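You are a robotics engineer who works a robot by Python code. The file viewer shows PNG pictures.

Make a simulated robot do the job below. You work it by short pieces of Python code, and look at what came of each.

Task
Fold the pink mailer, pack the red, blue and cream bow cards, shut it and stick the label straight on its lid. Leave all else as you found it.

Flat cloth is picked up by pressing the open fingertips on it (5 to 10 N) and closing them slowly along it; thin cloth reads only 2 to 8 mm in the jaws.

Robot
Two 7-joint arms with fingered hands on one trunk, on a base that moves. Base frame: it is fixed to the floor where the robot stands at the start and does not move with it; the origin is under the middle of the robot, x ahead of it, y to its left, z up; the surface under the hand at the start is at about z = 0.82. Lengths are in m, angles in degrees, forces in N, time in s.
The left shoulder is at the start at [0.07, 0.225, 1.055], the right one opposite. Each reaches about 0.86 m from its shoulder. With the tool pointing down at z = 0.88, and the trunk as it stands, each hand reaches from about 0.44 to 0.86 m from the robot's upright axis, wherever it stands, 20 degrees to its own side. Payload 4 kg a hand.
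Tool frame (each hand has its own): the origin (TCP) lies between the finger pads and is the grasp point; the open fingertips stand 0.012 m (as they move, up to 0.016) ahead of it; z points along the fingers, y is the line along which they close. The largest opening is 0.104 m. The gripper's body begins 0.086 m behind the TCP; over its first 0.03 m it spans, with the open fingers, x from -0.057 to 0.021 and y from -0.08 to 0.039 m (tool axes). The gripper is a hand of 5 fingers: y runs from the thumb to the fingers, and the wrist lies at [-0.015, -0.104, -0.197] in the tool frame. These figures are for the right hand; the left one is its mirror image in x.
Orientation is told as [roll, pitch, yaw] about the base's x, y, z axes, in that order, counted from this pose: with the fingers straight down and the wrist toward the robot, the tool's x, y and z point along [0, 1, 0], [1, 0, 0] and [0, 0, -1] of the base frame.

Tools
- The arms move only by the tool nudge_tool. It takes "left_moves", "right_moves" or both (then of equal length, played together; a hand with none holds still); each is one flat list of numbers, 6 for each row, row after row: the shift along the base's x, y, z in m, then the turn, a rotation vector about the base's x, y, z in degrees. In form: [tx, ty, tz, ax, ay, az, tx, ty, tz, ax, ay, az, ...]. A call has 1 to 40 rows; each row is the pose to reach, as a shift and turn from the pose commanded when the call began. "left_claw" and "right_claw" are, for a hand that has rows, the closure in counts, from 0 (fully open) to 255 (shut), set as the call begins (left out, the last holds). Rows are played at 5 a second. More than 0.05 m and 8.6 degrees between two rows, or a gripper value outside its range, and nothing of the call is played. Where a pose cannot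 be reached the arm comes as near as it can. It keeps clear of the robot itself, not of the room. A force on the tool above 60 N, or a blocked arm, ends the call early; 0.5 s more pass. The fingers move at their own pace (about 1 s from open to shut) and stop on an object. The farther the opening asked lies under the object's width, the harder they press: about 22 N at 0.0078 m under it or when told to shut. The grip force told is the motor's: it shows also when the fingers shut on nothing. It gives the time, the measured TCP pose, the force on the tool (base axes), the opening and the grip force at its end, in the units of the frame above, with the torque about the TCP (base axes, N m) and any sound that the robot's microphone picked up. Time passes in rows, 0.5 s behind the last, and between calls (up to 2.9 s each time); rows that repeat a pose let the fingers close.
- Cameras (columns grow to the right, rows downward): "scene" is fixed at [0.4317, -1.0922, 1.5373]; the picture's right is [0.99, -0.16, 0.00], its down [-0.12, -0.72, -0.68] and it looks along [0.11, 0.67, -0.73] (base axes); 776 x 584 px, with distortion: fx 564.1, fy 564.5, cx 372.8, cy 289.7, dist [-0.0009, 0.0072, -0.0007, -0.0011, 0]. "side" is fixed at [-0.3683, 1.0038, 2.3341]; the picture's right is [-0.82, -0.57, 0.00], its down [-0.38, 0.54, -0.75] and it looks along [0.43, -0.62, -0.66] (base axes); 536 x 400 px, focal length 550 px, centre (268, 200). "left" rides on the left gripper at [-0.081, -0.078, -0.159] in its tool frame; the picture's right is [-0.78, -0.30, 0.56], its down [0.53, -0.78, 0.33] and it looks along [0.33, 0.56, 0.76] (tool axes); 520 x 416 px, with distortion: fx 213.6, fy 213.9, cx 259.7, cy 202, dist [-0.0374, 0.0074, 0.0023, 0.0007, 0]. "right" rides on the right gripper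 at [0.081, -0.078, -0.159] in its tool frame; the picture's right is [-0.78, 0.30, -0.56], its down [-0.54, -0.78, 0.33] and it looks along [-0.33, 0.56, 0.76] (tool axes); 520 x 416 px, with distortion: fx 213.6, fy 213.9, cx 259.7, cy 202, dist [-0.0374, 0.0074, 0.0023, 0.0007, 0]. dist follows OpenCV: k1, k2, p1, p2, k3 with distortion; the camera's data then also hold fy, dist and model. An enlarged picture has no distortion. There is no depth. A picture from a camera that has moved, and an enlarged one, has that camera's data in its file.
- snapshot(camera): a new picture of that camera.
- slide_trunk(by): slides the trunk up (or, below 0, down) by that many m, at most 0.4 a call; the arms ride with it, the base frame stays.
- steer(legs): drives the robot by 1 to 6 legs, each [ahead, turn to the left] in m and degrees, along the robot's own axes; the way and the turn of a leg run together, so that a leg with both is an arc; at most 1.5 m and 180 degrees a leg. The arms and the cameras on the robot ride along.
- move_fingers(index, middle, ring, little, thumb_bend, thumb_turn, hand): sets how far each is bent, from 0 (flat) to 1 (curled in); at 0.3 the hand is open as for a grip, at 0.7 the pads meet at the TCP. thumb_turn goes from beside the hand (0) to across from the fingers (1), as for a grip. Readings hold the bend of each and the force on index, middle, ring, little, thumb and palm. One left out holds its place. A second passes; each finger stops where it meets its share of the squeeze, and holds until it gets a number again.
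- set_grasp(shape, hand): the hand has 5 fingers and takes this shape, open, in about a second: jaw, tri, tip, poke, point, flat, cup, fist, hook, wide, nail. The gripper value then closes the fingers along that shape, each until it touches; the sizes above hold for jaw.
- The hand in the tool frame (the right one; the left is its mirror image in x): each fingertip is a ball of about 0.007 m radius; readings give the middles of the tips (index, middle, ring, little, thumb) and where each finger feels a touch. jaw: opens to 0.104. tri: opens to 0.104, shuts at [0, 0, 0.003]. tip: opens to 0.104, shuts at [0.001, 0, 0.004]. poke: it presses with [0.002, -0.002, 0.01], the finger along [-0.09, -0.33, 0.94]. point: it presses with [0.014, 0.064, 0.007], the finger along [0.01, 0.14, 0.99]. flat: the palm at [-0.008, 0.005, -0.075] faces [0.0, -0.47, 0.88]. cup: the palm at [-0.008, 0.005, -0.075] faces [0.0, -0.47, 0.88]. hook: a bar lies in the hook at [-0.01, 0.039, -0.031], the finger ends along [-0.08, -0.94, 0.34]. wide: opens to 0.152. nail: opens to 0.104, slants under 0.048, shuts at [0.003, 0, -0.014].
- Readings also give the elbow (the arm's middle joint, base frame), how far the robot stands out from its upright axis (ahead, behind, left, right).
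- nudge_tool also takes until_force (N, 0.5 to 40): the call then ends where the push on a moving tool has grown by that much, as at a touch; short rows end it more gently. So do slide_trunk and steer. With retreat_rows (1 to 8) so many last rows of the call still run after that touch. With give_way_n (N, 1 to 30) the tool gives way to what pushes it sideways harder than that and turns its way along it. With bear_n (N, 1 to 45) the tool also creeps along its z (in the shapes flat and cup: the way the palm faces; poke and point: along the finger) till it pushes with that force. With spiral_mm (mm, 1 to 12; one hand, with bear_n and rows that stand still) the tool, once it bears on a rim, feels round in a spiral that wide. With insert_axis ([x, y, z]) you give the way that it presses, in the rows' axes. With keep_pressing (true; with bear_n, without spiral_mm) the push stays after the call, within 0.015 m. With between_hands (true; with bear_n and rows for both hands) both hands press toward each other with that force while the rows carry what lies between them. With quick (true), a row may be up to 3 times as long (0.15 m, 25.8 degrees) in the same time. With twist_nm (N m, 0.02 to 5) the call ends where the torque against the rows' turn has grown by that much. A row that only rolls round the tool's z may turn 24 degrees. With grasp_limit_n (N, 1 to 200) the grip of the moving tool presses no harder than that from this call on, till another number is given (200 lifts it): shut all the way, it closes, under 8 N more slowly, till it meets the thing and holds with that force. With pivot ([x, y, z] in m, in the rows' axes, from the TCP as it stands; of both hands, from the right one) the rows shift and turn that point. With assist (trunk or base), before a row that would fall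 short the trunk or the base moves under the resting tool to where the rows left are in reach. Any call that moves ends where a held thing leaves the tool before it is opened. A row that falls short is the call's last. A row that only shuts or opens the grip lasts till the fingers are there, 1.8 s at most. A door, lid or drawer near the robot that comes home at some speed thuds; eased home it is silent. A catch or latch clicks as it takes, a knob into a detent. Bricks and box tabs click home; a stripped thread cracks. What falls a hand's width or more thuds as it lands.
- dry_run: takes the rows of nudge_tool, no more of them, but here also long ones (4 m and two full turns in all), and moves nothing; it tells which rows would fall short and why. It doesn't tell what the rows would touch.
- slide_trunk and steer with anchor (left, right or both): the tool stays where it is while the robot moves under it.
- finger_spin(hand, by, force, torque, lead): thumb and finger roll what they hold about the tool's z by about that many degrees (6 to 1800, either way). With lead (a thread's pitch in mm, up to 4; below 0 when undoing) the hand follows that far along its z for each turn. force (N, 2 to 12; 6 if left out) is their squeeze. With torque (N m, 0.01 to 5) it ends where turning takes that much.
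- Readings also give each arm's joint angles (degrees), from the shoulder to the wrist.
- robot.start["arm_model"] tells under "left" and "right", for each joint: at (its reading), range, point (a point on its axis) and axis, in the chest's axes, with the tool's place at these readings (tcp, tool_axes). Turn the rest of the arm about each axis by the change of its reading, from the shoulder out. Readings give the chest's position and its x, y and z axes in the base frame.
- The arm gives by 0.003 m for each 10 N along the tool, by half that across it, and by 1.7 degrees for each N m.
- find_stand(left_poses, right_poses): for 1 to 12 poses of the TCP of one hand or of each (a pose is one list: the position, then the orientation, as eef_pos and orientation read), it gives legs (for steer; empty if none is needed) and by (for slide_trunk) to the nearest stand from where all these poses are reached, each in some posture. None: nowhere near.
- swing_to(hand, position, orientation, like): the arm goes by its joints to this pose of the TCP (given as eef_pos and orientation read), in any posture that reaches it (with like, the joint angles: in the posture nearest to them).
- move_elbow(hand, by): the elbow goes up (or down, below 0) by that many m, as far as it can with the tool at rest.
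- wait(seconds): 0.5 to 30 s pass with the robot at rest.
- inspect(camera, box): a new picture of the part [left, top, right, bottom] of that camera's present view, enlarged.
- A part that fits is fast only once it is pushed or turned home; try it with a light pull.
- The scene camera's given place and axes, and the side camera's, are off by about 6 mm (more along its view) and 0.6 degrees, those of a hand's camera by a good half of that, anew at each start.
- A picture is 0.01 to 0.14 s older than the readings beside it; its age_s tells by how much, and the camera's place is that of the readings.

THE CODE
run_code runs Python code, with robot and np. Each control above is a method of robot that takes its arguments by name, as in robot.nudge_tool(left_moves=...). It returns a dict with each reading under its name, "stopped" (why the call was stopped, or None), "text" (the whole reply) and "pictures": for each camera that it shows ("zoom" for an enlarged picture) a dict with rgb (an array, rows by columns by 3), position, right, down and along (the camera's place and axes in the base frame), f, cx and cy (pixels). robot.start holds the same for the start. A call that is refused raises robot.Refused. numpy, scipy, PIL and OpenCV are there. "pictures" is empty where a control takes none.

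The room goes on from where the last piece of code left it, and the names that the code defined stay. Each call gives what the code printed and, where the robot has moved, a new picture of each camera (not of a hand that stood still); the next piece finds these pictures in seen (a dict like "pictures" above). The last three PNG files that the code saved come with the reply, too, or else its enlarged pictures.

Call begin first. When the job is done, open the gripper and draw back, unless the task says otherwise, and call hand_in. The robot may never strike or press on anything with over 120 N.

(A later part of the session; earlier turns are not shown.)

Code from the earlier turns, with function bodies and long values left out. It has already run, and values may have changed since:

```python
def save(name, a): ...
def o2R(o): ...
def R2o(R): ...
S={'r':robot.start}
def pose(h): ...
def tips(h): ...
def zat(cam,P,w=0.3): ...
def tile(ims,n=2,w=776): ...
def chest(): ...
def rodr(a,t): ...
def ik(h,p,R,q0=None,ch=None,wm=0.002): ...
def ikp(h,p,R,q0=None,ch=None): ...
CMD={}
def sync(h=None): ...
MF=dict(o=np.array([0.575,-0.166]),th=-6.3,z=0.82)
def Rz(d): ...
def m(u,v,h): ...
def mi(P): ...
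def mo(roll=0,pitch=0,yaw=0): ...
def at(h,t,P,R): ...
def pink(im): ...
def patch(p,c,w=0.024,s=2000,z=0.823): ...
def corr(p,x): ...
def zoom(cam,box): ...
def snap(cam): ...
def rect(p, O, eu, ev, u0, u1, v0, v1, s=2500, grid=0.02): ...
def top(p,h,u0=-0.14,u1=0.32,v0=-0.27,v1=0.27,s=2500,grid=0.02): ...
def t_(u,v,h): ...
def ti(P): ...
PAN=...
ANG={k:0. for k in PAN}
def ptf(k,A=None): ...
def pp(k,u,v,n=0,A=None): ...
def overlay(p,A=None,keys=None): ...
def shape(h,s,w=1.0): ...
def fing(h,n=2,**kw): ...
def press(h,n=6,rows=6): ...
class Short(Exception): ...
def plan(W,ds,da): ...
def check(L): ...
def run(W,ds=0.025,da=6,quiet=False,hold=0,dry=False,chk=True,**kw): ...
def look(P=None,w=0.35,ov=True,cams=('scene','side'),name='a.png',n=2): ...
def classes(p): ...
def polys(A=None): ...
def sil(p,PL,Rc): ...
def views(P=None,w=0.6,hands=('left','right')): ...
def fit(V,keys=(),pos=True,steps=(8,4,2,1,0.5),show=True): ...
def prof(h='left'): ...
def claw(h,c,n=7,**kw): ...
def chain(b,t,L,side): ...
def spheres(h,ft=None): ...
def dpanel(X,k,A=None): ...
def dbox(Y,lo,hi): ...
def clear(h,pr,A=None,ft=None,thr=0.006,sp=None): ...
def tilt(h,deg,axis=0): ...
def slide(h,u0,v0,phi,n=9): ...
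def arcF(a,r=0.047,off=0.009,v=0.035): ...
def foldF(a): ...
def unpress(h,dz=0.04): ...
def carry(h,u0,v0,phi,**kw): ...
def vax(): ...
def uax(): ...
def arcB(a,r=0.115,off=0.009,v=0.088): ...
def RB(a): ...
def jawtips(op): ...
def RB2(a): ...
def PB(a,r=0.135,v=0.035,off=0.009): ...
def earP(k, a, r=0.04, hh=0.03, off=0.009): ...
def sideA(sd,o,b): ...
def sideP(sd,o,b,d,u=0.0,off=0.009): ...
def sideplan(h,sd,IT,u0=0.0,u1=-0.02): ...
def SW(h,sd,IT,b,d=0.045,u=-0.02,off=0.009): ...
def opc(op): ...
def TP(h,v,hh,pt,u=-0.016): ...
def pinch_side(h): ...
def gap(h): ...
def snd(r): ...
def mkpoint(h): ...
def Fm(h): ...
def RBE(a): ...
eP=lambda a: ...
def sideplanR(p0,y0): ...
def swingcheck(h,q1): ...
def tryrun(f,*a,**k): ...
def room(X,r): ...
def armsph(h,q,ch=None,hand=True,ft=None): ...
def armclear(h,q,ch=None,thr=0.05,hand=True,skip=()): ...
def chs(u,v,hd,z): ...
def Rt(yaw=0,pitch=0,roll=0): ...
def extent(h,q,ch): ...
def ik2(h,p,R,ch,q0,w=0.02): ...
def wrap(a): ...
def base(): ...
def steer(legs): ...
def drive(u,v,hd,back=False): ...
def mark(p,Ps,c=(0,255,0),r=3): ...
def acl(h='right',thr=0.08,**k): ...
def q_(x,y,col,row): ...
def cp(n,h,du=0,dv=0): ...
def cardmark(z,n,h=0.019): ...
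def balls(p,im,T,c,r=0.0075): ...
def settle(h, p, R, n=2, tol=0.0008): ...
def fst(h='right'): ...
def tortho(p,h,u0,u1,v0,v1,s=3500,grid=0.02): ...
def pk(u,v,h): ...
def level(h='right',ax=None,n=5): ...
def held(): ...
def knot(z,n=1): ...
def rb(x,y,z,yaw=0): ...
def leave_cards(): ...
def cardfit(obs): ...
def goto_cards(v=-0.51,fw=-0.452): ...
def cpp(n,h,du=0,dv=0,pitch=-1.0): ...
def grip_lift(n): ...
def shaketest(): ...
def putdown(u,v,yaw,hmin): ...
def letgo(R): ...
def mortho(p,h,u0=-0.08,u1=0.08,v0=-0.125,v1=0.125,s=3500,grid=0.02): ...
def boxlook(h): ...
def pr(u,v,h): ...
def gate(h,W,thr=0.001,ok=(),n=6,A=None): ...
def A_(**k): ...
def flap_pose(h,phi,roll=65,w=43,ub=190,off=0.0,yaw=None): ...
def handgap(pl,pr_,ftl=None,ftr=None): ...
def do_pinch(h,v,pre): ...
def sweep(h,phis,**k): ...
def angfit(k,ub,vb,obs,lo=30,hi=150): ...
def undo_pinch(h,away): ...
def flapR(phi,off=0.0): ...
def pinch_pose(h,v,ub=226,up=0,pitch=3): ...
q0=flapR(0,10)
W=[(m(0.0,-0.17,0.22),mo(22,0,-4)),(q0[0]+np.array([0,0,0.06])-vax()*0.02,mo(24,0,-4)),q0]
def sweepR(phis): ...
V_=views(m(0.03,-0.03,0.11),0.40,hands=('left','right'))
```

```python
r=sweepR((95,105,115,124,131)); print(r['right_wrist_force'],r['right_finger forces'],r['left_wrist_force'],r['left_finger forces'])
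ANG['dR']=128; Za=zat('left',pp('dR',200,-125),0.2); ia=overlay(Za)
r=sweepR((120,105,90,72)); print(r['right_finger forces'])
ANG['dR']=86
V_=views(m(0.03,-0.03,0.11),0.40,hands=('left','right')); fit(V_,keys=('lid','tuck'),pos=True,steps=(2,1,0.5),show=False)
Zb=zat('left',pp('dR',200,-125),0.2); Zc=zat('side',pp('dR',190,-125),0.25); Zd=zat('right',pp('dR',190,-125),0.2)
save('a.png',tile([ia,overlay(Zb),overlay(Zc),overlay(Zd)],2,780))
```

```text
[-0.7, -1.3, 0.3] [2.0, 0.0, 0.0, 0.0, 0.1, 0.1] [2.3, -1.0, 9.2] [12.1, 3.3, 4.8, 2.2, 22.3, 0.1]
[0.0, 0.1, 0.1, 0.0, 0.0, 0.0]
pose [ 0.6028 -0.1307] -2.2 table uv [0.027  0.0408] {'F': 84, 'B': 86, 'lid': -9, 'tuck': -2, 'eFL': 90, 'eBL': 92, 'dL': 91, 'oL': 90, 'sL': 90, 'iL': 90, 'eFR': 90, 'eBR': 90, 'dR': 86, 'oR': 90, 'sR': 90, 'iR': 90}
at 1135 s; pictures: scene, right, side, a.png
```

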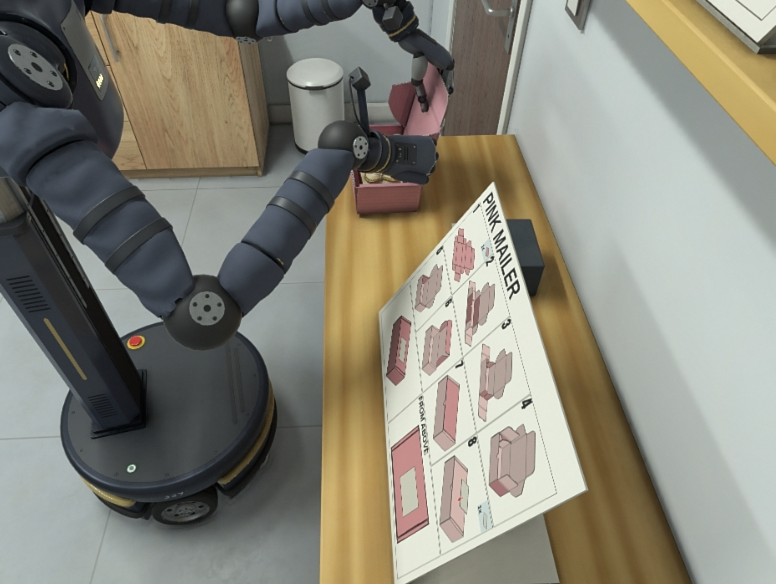

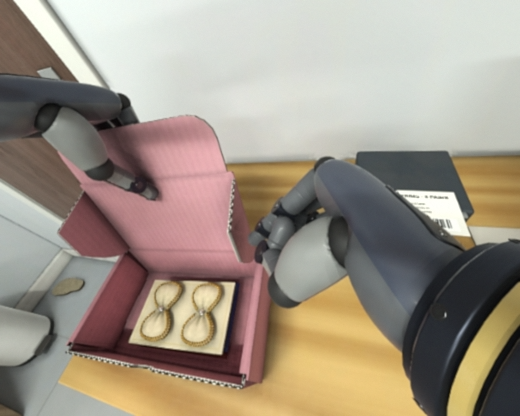

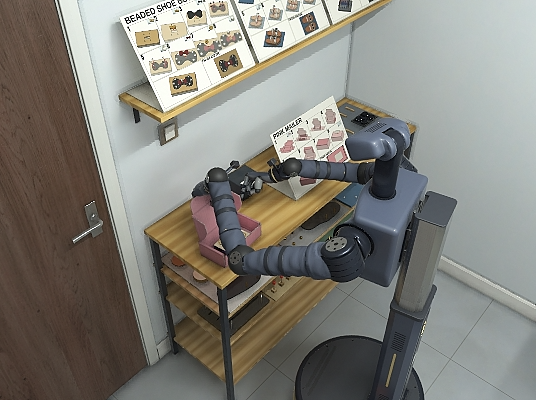

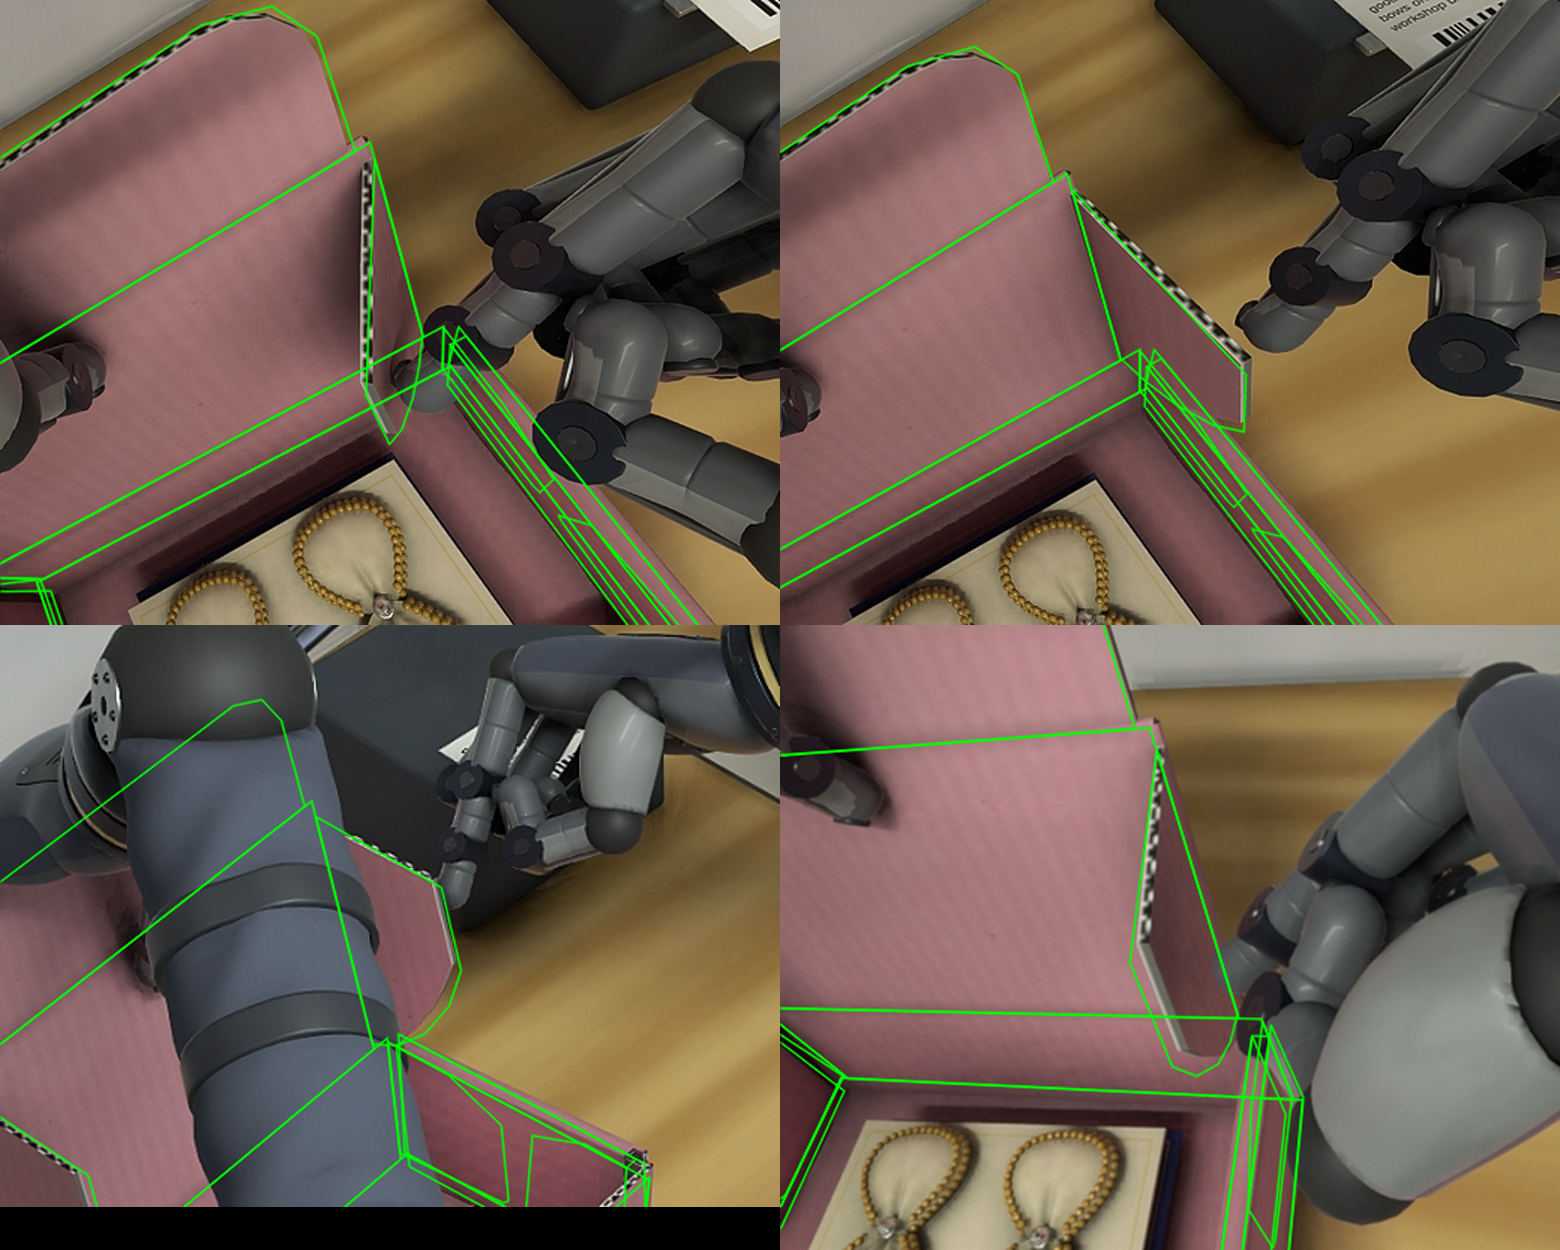

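```python
r=sweepR((85,100,115,128,137)); print(r['right_wrist_force'],r['right_finger forces'])
r=sweepR((125,110,95,78)); ANG['dR']=91
Zb=zat('left',pp('dR',200,-125),0.2); ib=overlay(Zb)
p,R=CMD['right']; run({'right':[(p-vax()*0.03+[0,0,0.02]-uax()*0.03,R),(m(-0.10,-0.17,0.22),mo(20,0,0))]},ds=0.025,da=8,quiet=True)
undo_pinch('left',[(m(-0.03,0.10,0.29),mo(-10,0,-5)),(m(-0.08,0.22,0.22),mo(-15,0,-5))])
shape('right','jaw',0.5); claw('right',opc(0.04),8,grasp_limit_n=200)
V_=views(m(0.03,0,0.11),0.44,hands=('left','right'))
fit(V_,keys=('lid','tuck'),pos=True,steps=(2,1,0.5)); save('b.png',ib)
```

```text
[-1.8, -1.5, -0.1] [1.8, 0.0, 0.1, 0.0, 0.1, 0.0]
  op 0.0344 grip 0.1 ff [0.0, 0.0, 0.1, 0.1, 0.0, 0.0] F [0.4, -0.3, -0.4] []
  off left 0.0073 0.4
  left [0.5325 0.0934 1.0329] [-15.2, 0.3, -7.0] F [-0.1, 0.6, 0.5] ff [0.0, 0.1, 0.0, 0.0, 0.0, 0.0] op 0.0344 q [40, 50, -20, 111, 66, -84, 28]
pose [ 0.6028 -0.1347] 0.6 table uv [0.0274 0.0368] {'F': 84, 'B': 86, 'lid': -6, 'tuck': 3, 'eFL': 90, 'eBL': 92, 'dL': 91, 'oL': 90, 'sL': 90, 'iL': 90, 'eFR': 90, 'eBR': 90, 'dR': 91, 'oR': 90, 'sR': 90, 'iR': 90}
at 1156 s; pictures: scene, right, left, side, a.png, b.png
```

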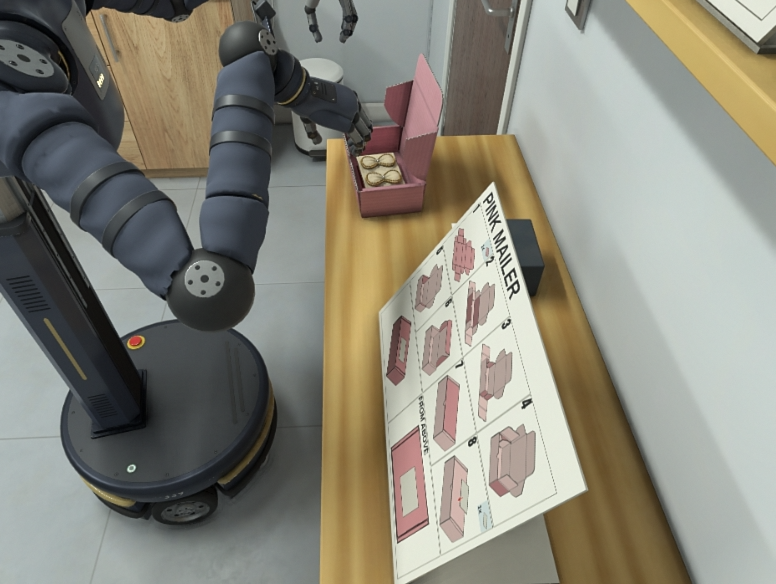

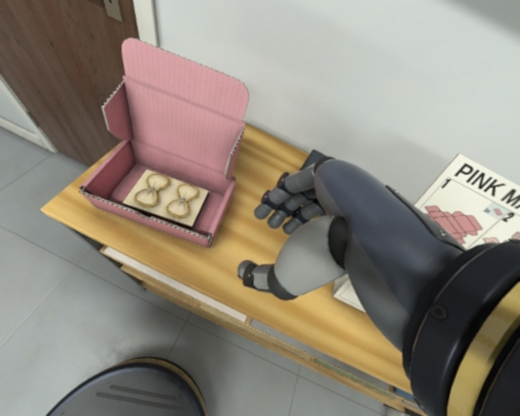

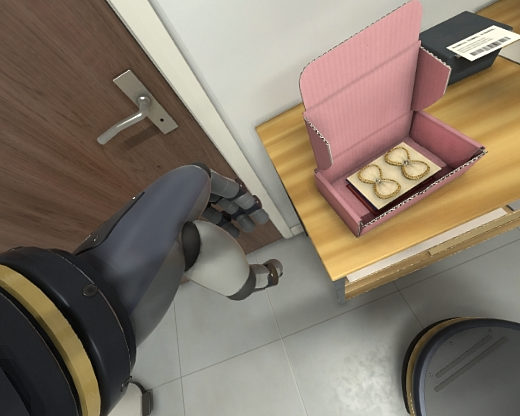

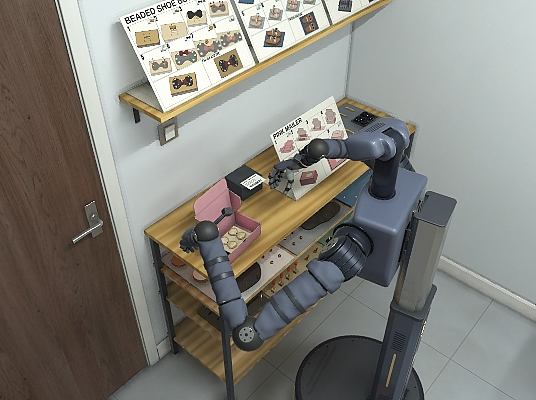

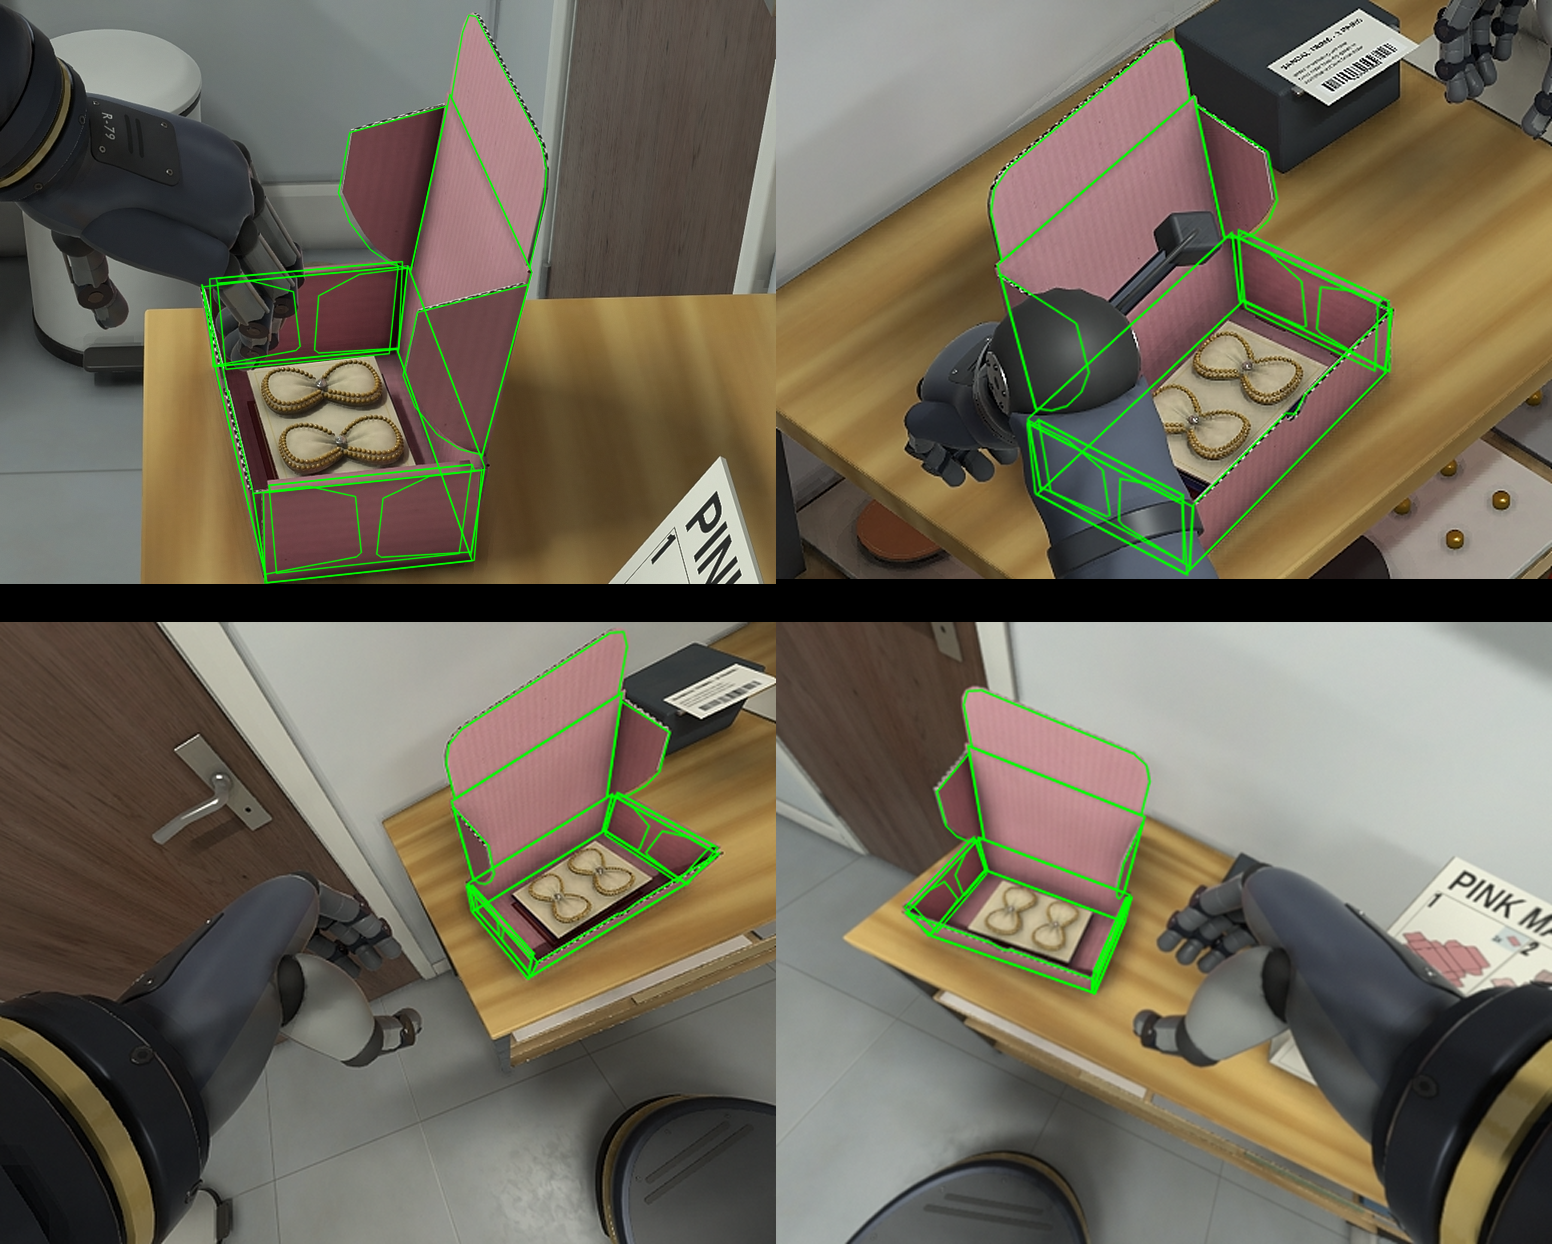

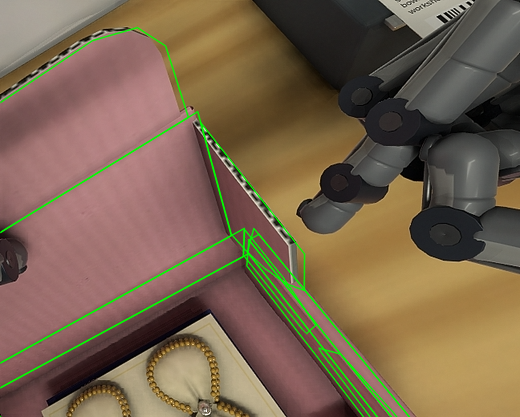

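```python
claw('left',opc(0.045),8); ftL=np.array(S['r']['left_fingertips']); print(ftL)
def backstop(gap=0.0,pit=22,lean=20,vi=-0.012,hi=0.047):
    best=None
    for yaw in np.arange(-105,-70,0.5):
        R=Rz(MF['th'])@rodr([0,1,0],np.radians(lean))@o2R([0,-pit,yaw])
        d=(R@(ftL[4]-ftL[0]))@Rz(MF['th'])     # thumb minus index in mailer axes
        e=abs(d[0]-0.001-d[2]*np.tan(np.radians(90-ANG['B'])))
        if best is None or e<best[0]: best=(e,R,yaw)
    R=best[1]; u=0.06055+hi*np.tan(np.radians(90-ANG['B']))+0.007+gap
    return m(u,vi,hi)-R@ftL[0],R
BS=backstop(); print(R2o(BS[1]),(mi(BS[0]+ftL@BS[1].T)*1000).round(),clear('left',BS,thr=0.015)); qq=ikp('left',*BS); print(armclear('left',qq,thr=0.08))
def tuck_pinch(tl,tt,r=44,v=8,lag=0,up=0):
    A=A_(lid=tl,tuck=tt); P=pp('tuck',237+r+up,v,0,A)
    pit=-(ANG['B']-90+tl+tt)+lag
    return at('right',[0,0,0.0035],P,mo(0,pit,0)),A
for tl,tt,lag in ((-6,3,0),(2,8,3),(3,30,5),(3,60,8),(3,94,14)):
    q,A=tuck_pinch(tl,tt,lag=lag); qq,e,a,J=ik('right',*q)
    print(tl,tt,(mi(q[0])*1000).round(),R2o(q[1]).round(),qq.round(),round(e,4),clear('right',q,A=A,ft=jawtips(0.002),thr=0.015),clear('left',BS,A=A,thr=0.01),handgap(BS,q,None,jawtips(0.002)),armclear('right',qq,thr=0.06),mi(J[3]).round(2))
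```

```text
[[-0.0052  0.0293  0.0038]
 [ 0.0105  0.0303  0.0042]
 [ 0.0282  0.0303 -0.0008]
 [ 0.0434  0.0318 -0.0121]
 [-0.0004 -0.0303  0.003 ]]
[-21.5398 -21.4597 -83.8432] [[ 70. -12.  47.]
 [ 85. -14.  42.]
 [103. -13.  40.]
 [122. -10.  45.]
 [ 70.  43.  24.]] {'B': ('ind2', -0.6), 'lid': ('ind1', 2.3), 'dL': ('palm', 12.5)}
left q [ 70.   0. -59.   7. 116. -83. -89.] err 0.0306 9.8 margin 5 elbow [0.39 0.04 1.11] wrist [0.68 0.05 1.01]
{'TABLE': ('thumb2', 26)}
-6 3 [ 88.   8. 225.] [0. 7. 1.] [ 94.   5. -89.  61.  66. -78.  63.] 0.0 {'tuck': ('mid2', -1.0)} {'B': ('ind2', -0.6), 'lid': ('ind1', 2.3)} ('palm', 'ind2', 76) {} [-0.16 -0.27  0.42]
2 8 [ 61.   8. 227.] [-0. -3.  1.] [ 95.  11. -92.  80.  55. -79.  77.] 0.0 {'tuck': ('mid2', -1.0)} {'B': ('ind2', -0.6), 'lid': ('ind1', 2.3)} ('palm', 'ind2', 82) {} [-0.16 -0.3   0.42]
3 30 [ 41.   8. 221.] [  0. -25.   1.] [ 84.  14. -88.  98.  22. -89.  88.] 0.0 {'tuck': ('ind2', -1.1)} {'B': ('ind2', -0.6), 'lid': ('ind1', 2.3)} ('palm', 'ind2', 86) {} [-0.17 -0.32  0.35]
3 60 [ 23.   8. 204.] [  0. -51.   1.] [ 43.   9. -66. 103. -40. -82.  70.] 0.0 {'tuck': ('mid2', -1.1)} {'B': ('ind2', -0.6), 'lid': ('ind1', 2.3)} ('palm', 'thumb2', 83) {} [-0.26 -0.3   0.16]
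3 94 [ 17.   8. 178.] [ -0. -80.   1.] [ 36.   9. -73.  87. -81. -76.  97.] 0.0 {'tuck': ('ind2', -1.4)} {'B': ('ind2', -0.6), 'lid': ('ind1', 2.3)} ('palm', 'thumb2', 68) {} [-0.29 -0.3   0.13]
at 1158 s; pictures: scene, left, side
```

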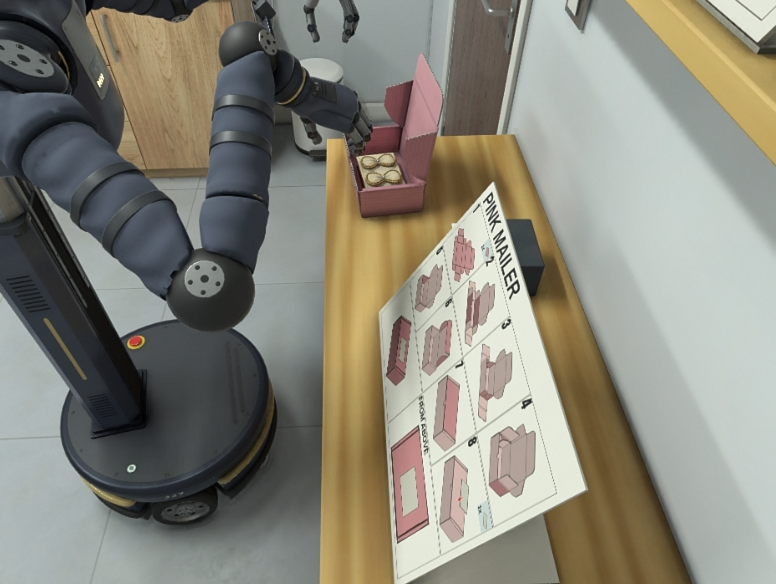

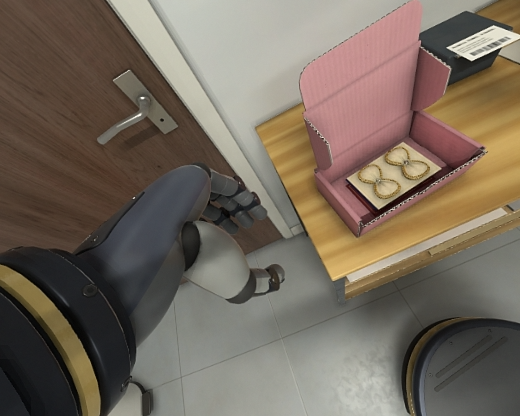

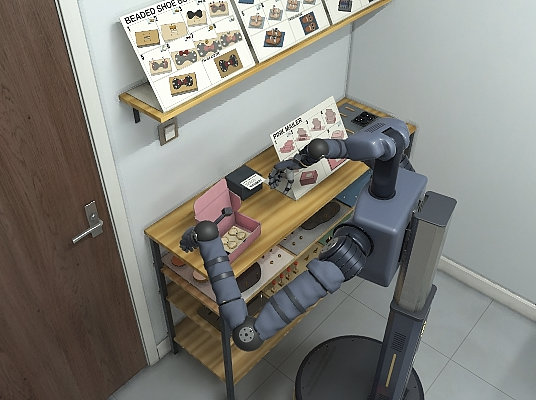

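```python
def armbox(h,q,ch=None,A=None,thr=0.03):
    X,r,N=armsph(h,q,ch,hand=False); out={}
    for k in PAN:
        d=dpanel(X,k,A)-r; i=d.argmin()
        if d[i]<thr: out[k]=(N[i],int(d[i]*1000))
    return out
TH=np.array([0,-0.0,0.003])
def thumb_pose(tl,tt,pit,op,r=30,v=0,off=0.0):
    A=A_(lid=tl,tuck=tt); P=pp('tuck',237+r,v,-9.3-off,A)
    return at('right',[0,-op/2-0.008,0.003],P,mo(0,pit,0)),A
cp0,cR0=chest()
for fw,dz in ((0.10,-0.05),(0.12,-0.03)):
    ch=(cp0+cR0[:,0]*fw+[0,0,dz],cR0); print('stand',fw,dz,ti(ch[0]).round(3))
    for pit,lean in ((22,20),(22,14),(35,14)):
        BS=backstop(pit=pit,lean=lean); qq,e,a,J=ik('left',*BS,ch=ch); print('  BS',pit,lean,qq.round(),round(e,4),armclear('left',qq,ch,thr=0.03),armbox('left',qq,ch),clear('left',BS,A=A_(lid=2),thr=0.01),mi(J[3]).round(2))
    q0=None
    for tl,tt,lag in ((-6,3,0),(3,30,5),(3,60,8),(3,94,14)):
        q,A=tuck_pinch(tl,tt,lag=lag); qq,e,a,J=ik('right',*q,q0=q0,ch=ch); q0=qq; print('  T',tt,qq.round(),round(e,4),armclear('right',qq,ch,thr=0.06),armbox('right',qq,ch,A),mi(J[3]).round(2))
    q0=None
    for tl,tt,pit in ((0,66,0),(30,66,-5),(55,70,-15),(66,97,-20),(78,95,-28)):
        q,A=thumb_pose(tl,tt,pit,0.05); qq,e,a,J=ik('right',*q,q0=q0,ch=ch); q0=qq; print('  C',tl,tt,qq.round(),round(e,4),armclear('right',qq,ch,thr=0.06),clear('right',q,A=A,ft=jawtips(0.05),thr=0.02),mi(J[3]).round(2))
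```

```text
stand 0.1 -0.05 [-0.443 -0.077  0.339]
  BS 22 20 [ 59.  16. -52.  49. 112. -85. -66.] 0.0 {'TABLE': ('thumb2', 16)} {} {'B': ('ind2', -0.6), 'lid': ('ind1', 2.3)} [-0.15  0.27  0.18]
  BS 22 14 [ 55.  19. -49.  59. 107. -80. -64.] 0.0 {'TABLE': ('thumb2', 17)} {} {'B': ('ind2', -0.6), 'lid': ('ind1', 0.6), 'dL': ('palm', 8.4)} [-0.17  0.29  0.17]
  BS 35 14 [ 50.  16. -40.  52. 112. -84. -74.] 0.0 {'TABLE': ('thumb2', 5)} {} {'base': ('thumb2', 5.2), 'B': ('ind2', -0.6), 'lid': ('ind1', 0.9), 'dL': ('thumb0', 6.2), 'TABLE': ('thumb2', 3.7)} [-0.18  0.27  0.14]
  T 3 [109.  13. -98.  88.  78. -81.  81.] 0.0 {} {} [-0.08 -0.31  0.44]
  T 30 [ 116.   10. -110.  117.   49.  -89.  117.] 0.0 {} {} [-0.09 -0.29  0.48]
  T 60 [ 116.   -7. -128.  122.   30. -110.  142.] 0.0 {} {} [-0.1  -0.2   0.47]
  T 94 [ 117.  -23. -147.  116.   30. -115.  161.] 0.0252 {} {} [-0.13 -0.11  0.46]
  C 0 66 [106.  16. -99.  97.  68. -81.  88.] 0.0 {} {'tuck': ('thumb2', -0.2)} [-0.08 -0.32  0.43]
  C 30 66 [ 112.   14. -106.  113.   64.  -83.  107.] 0.0 {} {'tuck': ('thumb2', -0.2)} [-0.08 -0.31  0.45]
  C 55 70 [ 110.    7. -113.  124.   51.  -91.  127.] 0.0 {} {'lid': ('mid2', 17.6), 'tuck': ('thumb2', -0.2)} [-0.08 -0.27  0.45]
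  C 66 97 [ 104.    4. -118.  124.   42.  -96.  132.] 0.0 {} {'lid': ('mid2', 7.3), 'tuck': ('thumb2', -0.2)} [-0.07 -0.25  0.41]
  C 78 95 [ 100.   -2. -124.  124.   33. -104.  139.] 0.0 {} {'F': ('thumb2', 0.2), 'lid': ('ind2', 4.3), 'tuck': ('thumb2', -0.2)} [-0.07 -0.22  0.39]
stand 0.12 -0.03 [-0.423 -0.073  0.359]
  BS 22 20 [ 55.  18. -52.  55. 110. -83. -65.] 0.0 {'TABLE': ('thumb2', 16)} {} {'B': ('ind2', -0.6), 'lid': ('ind1', 2.3)} [-0.15  0.28  0.18]
  BS 22 14 [ 51.  21. -48.  64. 105. -78. -63.] 0.0 {'TABLE': ('thumb2', 17)} {} {'B': ('ind2', -0.6), 'lid': ('ind1', 0.6), 'dL': ('palm', 8.4)} [-0.17  0.3   0.17]
  BS 35 14 [ 45.  17. -39.  56. 111. -82. -74.] 0.0 {'TABLE': ('thumb2', 5)} {} {'base': ('thumb2', 5.2), 'B': ('ind2', -0.6), 'lid': ('ind1', 0.9), 'dL': ('thumb0', 6.2), 'TABLE': ('thumb2', 3.7)} [-0.18  0.28  0.15]
  T 3 [108.  14. -99.  93.  76. -81.  85.] 0.0 {} {} [-0.06 -0.31  0.45]
  T 30 [ 116.    8. -113.  120.   48.  -91.  122.] 0.0 {} {} [-0.07 -0.28  0.5 ]
  T 60 [ 115.  -11. -130.  123.   33. -113.  148.] 0.0 {} {} [-0.08 -0.17  0.48]
  T 94 [ 115.  -23. -147.  118.   30. -115.  162.] 0.032 {} {} [-0.11 -0.11  0.47]
  C 0 66 [ 105.   16. -100.  102.   66.  -82.   93.] 0.0 {} {'tuck': ('thumb2', -0.2)} [-0.06 -0.32  0.44]
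  C 30 66 [ 110.   14. -107.  117.   62.  -84.  112.] 0.0 {} {'tuck': ('thumb2', -0.2)} [-0.06 -0.31  0.47]
  C 55 70 [ 108.    5. -115.  126.   49.  -93.  132.] 0.0 {} {'lid': ('mid2', 17.6), 'tuck': ('thumb2', -0.2)} [-0.06 -0.26  0.46]
  C 66 97 [ 102.    1. -120.  125.   40.  -99.  136.] 0.0 {} {'lid': ('mid2', 7.3), 'tuck': ('thumb2', -0.2)} [-0.05 -0.24  0.42]
  C 78 95 [  97.   -4. -126.  124.   33. -108.  143.] 0.0 {} {'F': ('thumb2', 0.2), 'lid': ('ind2', 4.3), 'tuck': ('thumb2', -0.2)} [-0.05 -0.2   0.39]
at 1158 s; pictures: none, as the robot has not moved
```

```python
steer([[0.11,0]]); acl('right'); acl('left')
BS=backstop(gap=0.002,pit=22,lean=20); B1=backstop(gap=0.035,pit=22,lean=20)
WL=[(m(0.04,0.22,0.18),mo(-20,-10,-40)),(B1[0]+vax()*0.13+[0,0,0.06],B1[1]),(B1[0]+vax()*0.05+[0,0,0.02],B1[1]),B1]
run({'left':WL+[BS]},dry=True); gate('left',WL,thr=0.006,n=10)
TP=[(-6,3,-12),(0,6,-8),(3,15,-3),(3,30,2),(3,45,6),(3,60,10),(3,77,14),(3,94,18)]
WR=[(m(0.0,-0.08,0.285),mo(5,-5,5)),tuck_pinch(-6,3,lag=-12,up=45)[0]]+[tuck_pinch(a,b,lag=c)[0] for a,b,c in TP]
run({'right':WR},dry=True); print(S['r']['chest position'])
```

```text
base [ 0.1314 -0.1964] 5.4 table [-0.434 -0.076] stopped None
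  clear right {} elbow [-0.086 -0.478  0.259]
  clear left {} elbow [-0.31   0.432  0.238]
dry: ok 23
dry: ok 27
[0.1301, -0.1945, 1.2075]
at 1160 s; pictures: scene, right, left, side
```

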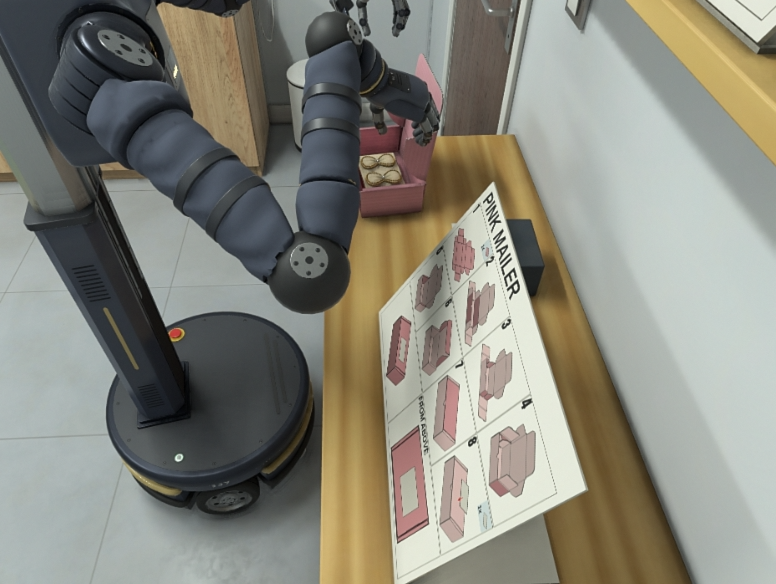

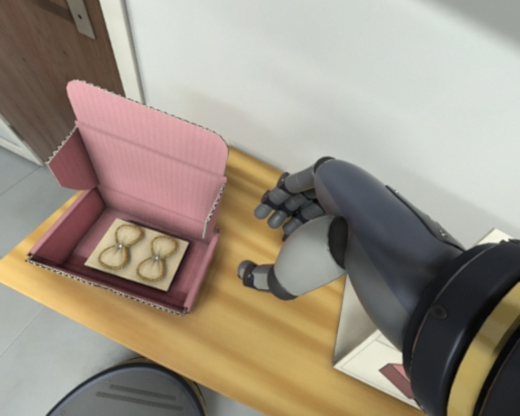

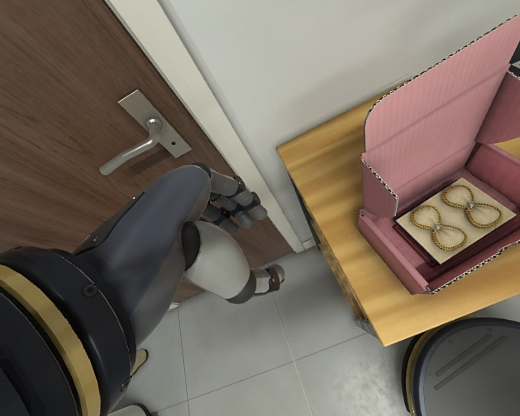

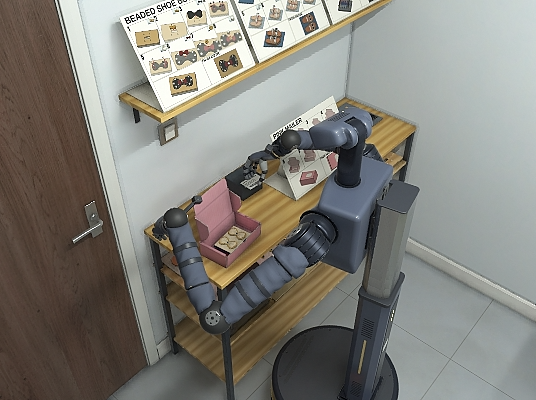

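```python
shape('right','tri',0.5); claw('right',opc(0.04),6)
run({'left':WL},ds=0.025,da=8); print(armbox('left',S['r']['left_joint angles'])); acl('left',0.05)
def tp(tl,tt,lag,up=0): return tuck_pinch(tl,tt,lag=lag,v=0,up=up)[0]
W=[(m(0.0,-0.08,0.285),mo(5,-5,5)),tp(-6,3,-12,45),tp(-6,3,-12,25)]; gate('right',W,thr=0.005,n=10)
run({'right':W},ds=0.02); settle('right',*W[-1]); acl('right',0.05)
r=run({'right':[tp(-6,3,-12)]},ds=0.006,until_force=3,quiet=True); settle('right',*tp(-6,3,-12),n=1)
r=claw('right',255,9,grasp_limit_n=22); fst(); sync('right')
V_=views(m(0.03,0,0.11),0.44,hands=('left','right'))
fit(V_,keys=('lid','tuck'),pos=True,steps=(2,1,0.5))
```

```text
left [ 0.7129 -0.1178  0.8567] [-21.5, -21.4, -83.7] F [0.6, -0.4, 0.0] ff [0.0, 0.1, 0.1, 0.0, 0.0, 0.1] op 0.043 q [66, -1, -37, 9, 94, -92, -87]
{}
  clear left {'TABLE': ('thumb2', 16)} elbow [-0.106  0.206  0.27 ]
  right [ 0.6945 -0.1329  1.07  ] [0.3, -5.6, 0.8] F [-0.1, -0.2, 0.0] ff [0.1, 0.0, 0.1, 0.0, 0.1, 0.1] op 0.0403 q [85, 15, -76, 101, 44, -99, 80]
  settled [ 1.6  0.9 -0.6]
  clear right {} elbow [ 0.008 -0.283  0.366]
  settled [-2.3 -0.6  1.3]
  op 0.0 grip 22.2 ff [10.0, 10.3, 0.1, 0.1, 20.1, 0.0] F [0.0, 0.1, -0.4] ['right_touch: [[0.0067, -0.0027, 0.003], [-0.0094, -0.002, 0.0026], -, -, [-0.0014, -0.0055, 0.0044]]']
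pose [ 0.6038 -0.1347] 0.6 table uv [0.0284 0.0369] {'F': 84, 'B': 86, 'lid': -4, 'tuck': 6, 'eFL': 90, 'eBL': 92, 'dL': 91, 'oL': 90, 'sL': 90, 'iL': 90, 'eFR': 90, 'eBR': 90, 'dR': 91, 'oR': 90, 'sR': 90, 'iR': 90}
at 1179 s; pictures: scene, right, left, side, a.png
```

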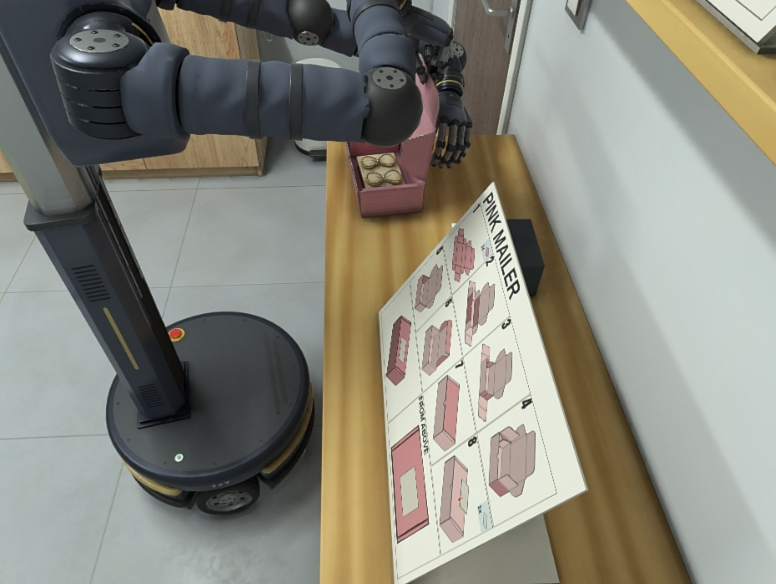

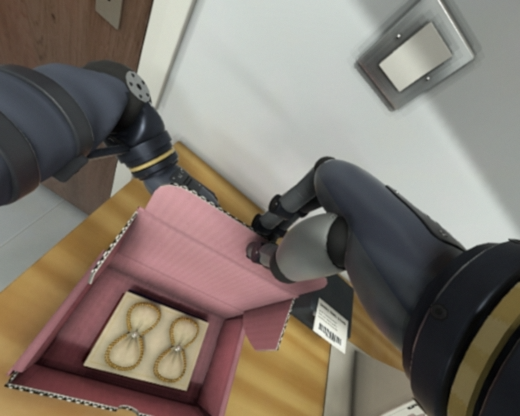

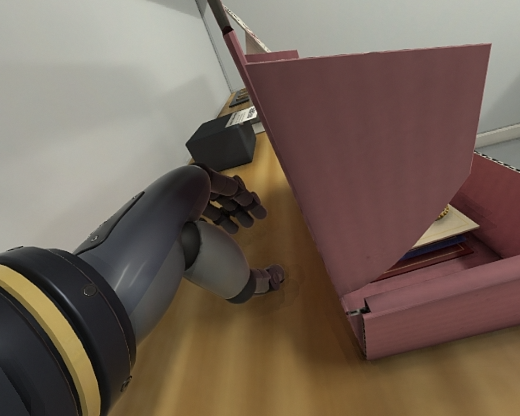

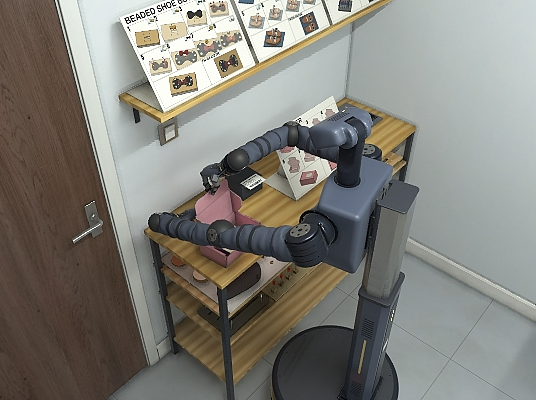

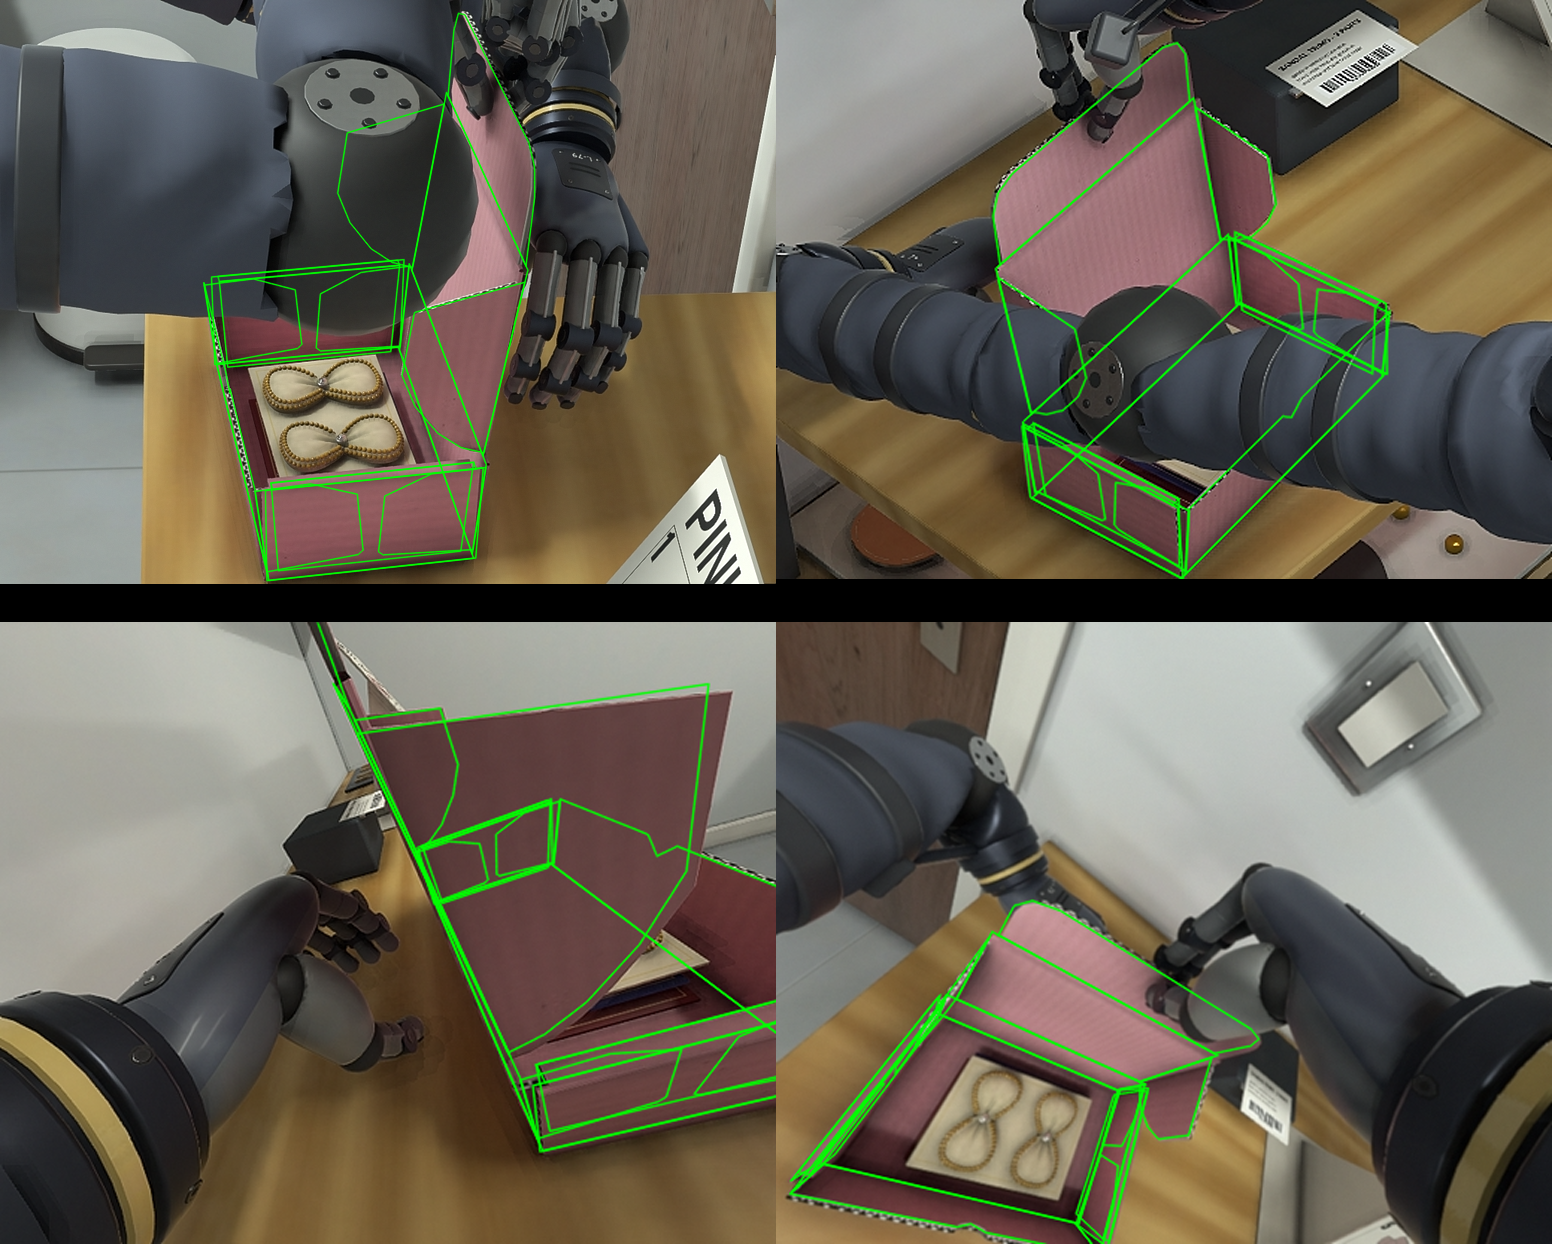

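```python
def tp(tl,tt,lag,up=0):
    A=A_(lid=tl,tuck=tt); P=pp('tuck',237+44+up,0,0,A); pit=-(ANG['B']-90+tl+tt)+lag
    return at('right',[0,-0.0035,0.0035],P,mo(0,pit,0))
print((tp(-4,6,-7)[0]-pose('right')[0])*1000)
r=run({'right':[tp(0,7,-4),tp(2,9,-2)]},ds=0.005,da=3); ANG['lid']=2; ANG['tuck']=9
BS=backstop(gap=0.0015,pit=22,lean=20); print(clear('left',BS,thr=0.012))
r=tryrun(run,{'left':[BS]},ds=0.005,until_force=1.5); fst('left')
for seg in ([(2,15,0),(2,22,1),(2,30,3)],):
    r=run({'right':[tp(*s) for s in seg]},ds=0.004,da=3); fst('left')
ANG['tuck']=30
V_=views(m(0.03,0,0.12),0.40,hands=('left','right'))
fit(V_,keys=('lid','tuck'),pos=True,steps=(2,1,0.5))
```

```text
[-1.2368  0.431   0.1021]
  right [ 0.6675 -0.1346  1.0471] [0.0, -9.4, 0.5] F [-0.6, -0.3, -0.2] ff [10.5, 10.2, 0.0, 0.0, 20.3, 0.1] op 0.0 q [83, 16, -79, 109, 39, -102, 86]
{'B': ('ind2', 0.9), 'lid': ('ind1', 3.8)}
  left [ 0.6798 -0.1177  0.8581] [-21.5, -21.3, -83.6] F [-0.2, -1.2, -1.1] ff [0.1, 0.1, 0.0, 0.1, 0.0, 0.0] op 0.043 q [52, 8, -34, 42, 92, -91, -71]
  op 0.043 grip 0.0 ff [0.1, 0.1, 0.0, 0.1, 0.0, 0.0] F [-0.2, -1.2, -1.1] ['right_touch: [[0.0068, -0.0017, 0.0036], [-0.0098, -0.0011, 0.0032], -, -, [-0.0008, -0.0054, 0.0035]]']
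  right [ 0.6506 -0.1338  1.0453] [0.4, -25.6, 0.5] F [-0.1, -0.1, 5.8] ff [11.7, 11.6, 0.0, 0.2, 22.3, 0.0] op 0.0 q [82, 16, -89, 119, 21, -106, 96]
  op 0.043 grip 0.1 ff [0.1, 0.0, 0.0, 0.0, 0.0, 0.1] F [0.3, 0.2, -0.4] ['right_touch: [[0.0063, -0.0014, 0.0024], [-0.0101, -0.0007, 0.0027], -, -, [-0.0012, -0.0046, 0.0043]]']
pose [ 0.5963 -0.1332] -1.2 table uv [0.0208 0.0376] {'F': 84, 'B': 86, 'lid': 4, 'tuck': 13, 'eFL': 90, 'eBL': 92, 'dL': 91, 'oL': 90, 'sL': 90, 'iL': 90, 'eFR': 90, 'eBR': 90, 'dR': 91, 'oR': 90, 'sR': 90, 'iR': 90}
at 1183 s; pictures: scene, right, left, side, a.png
```

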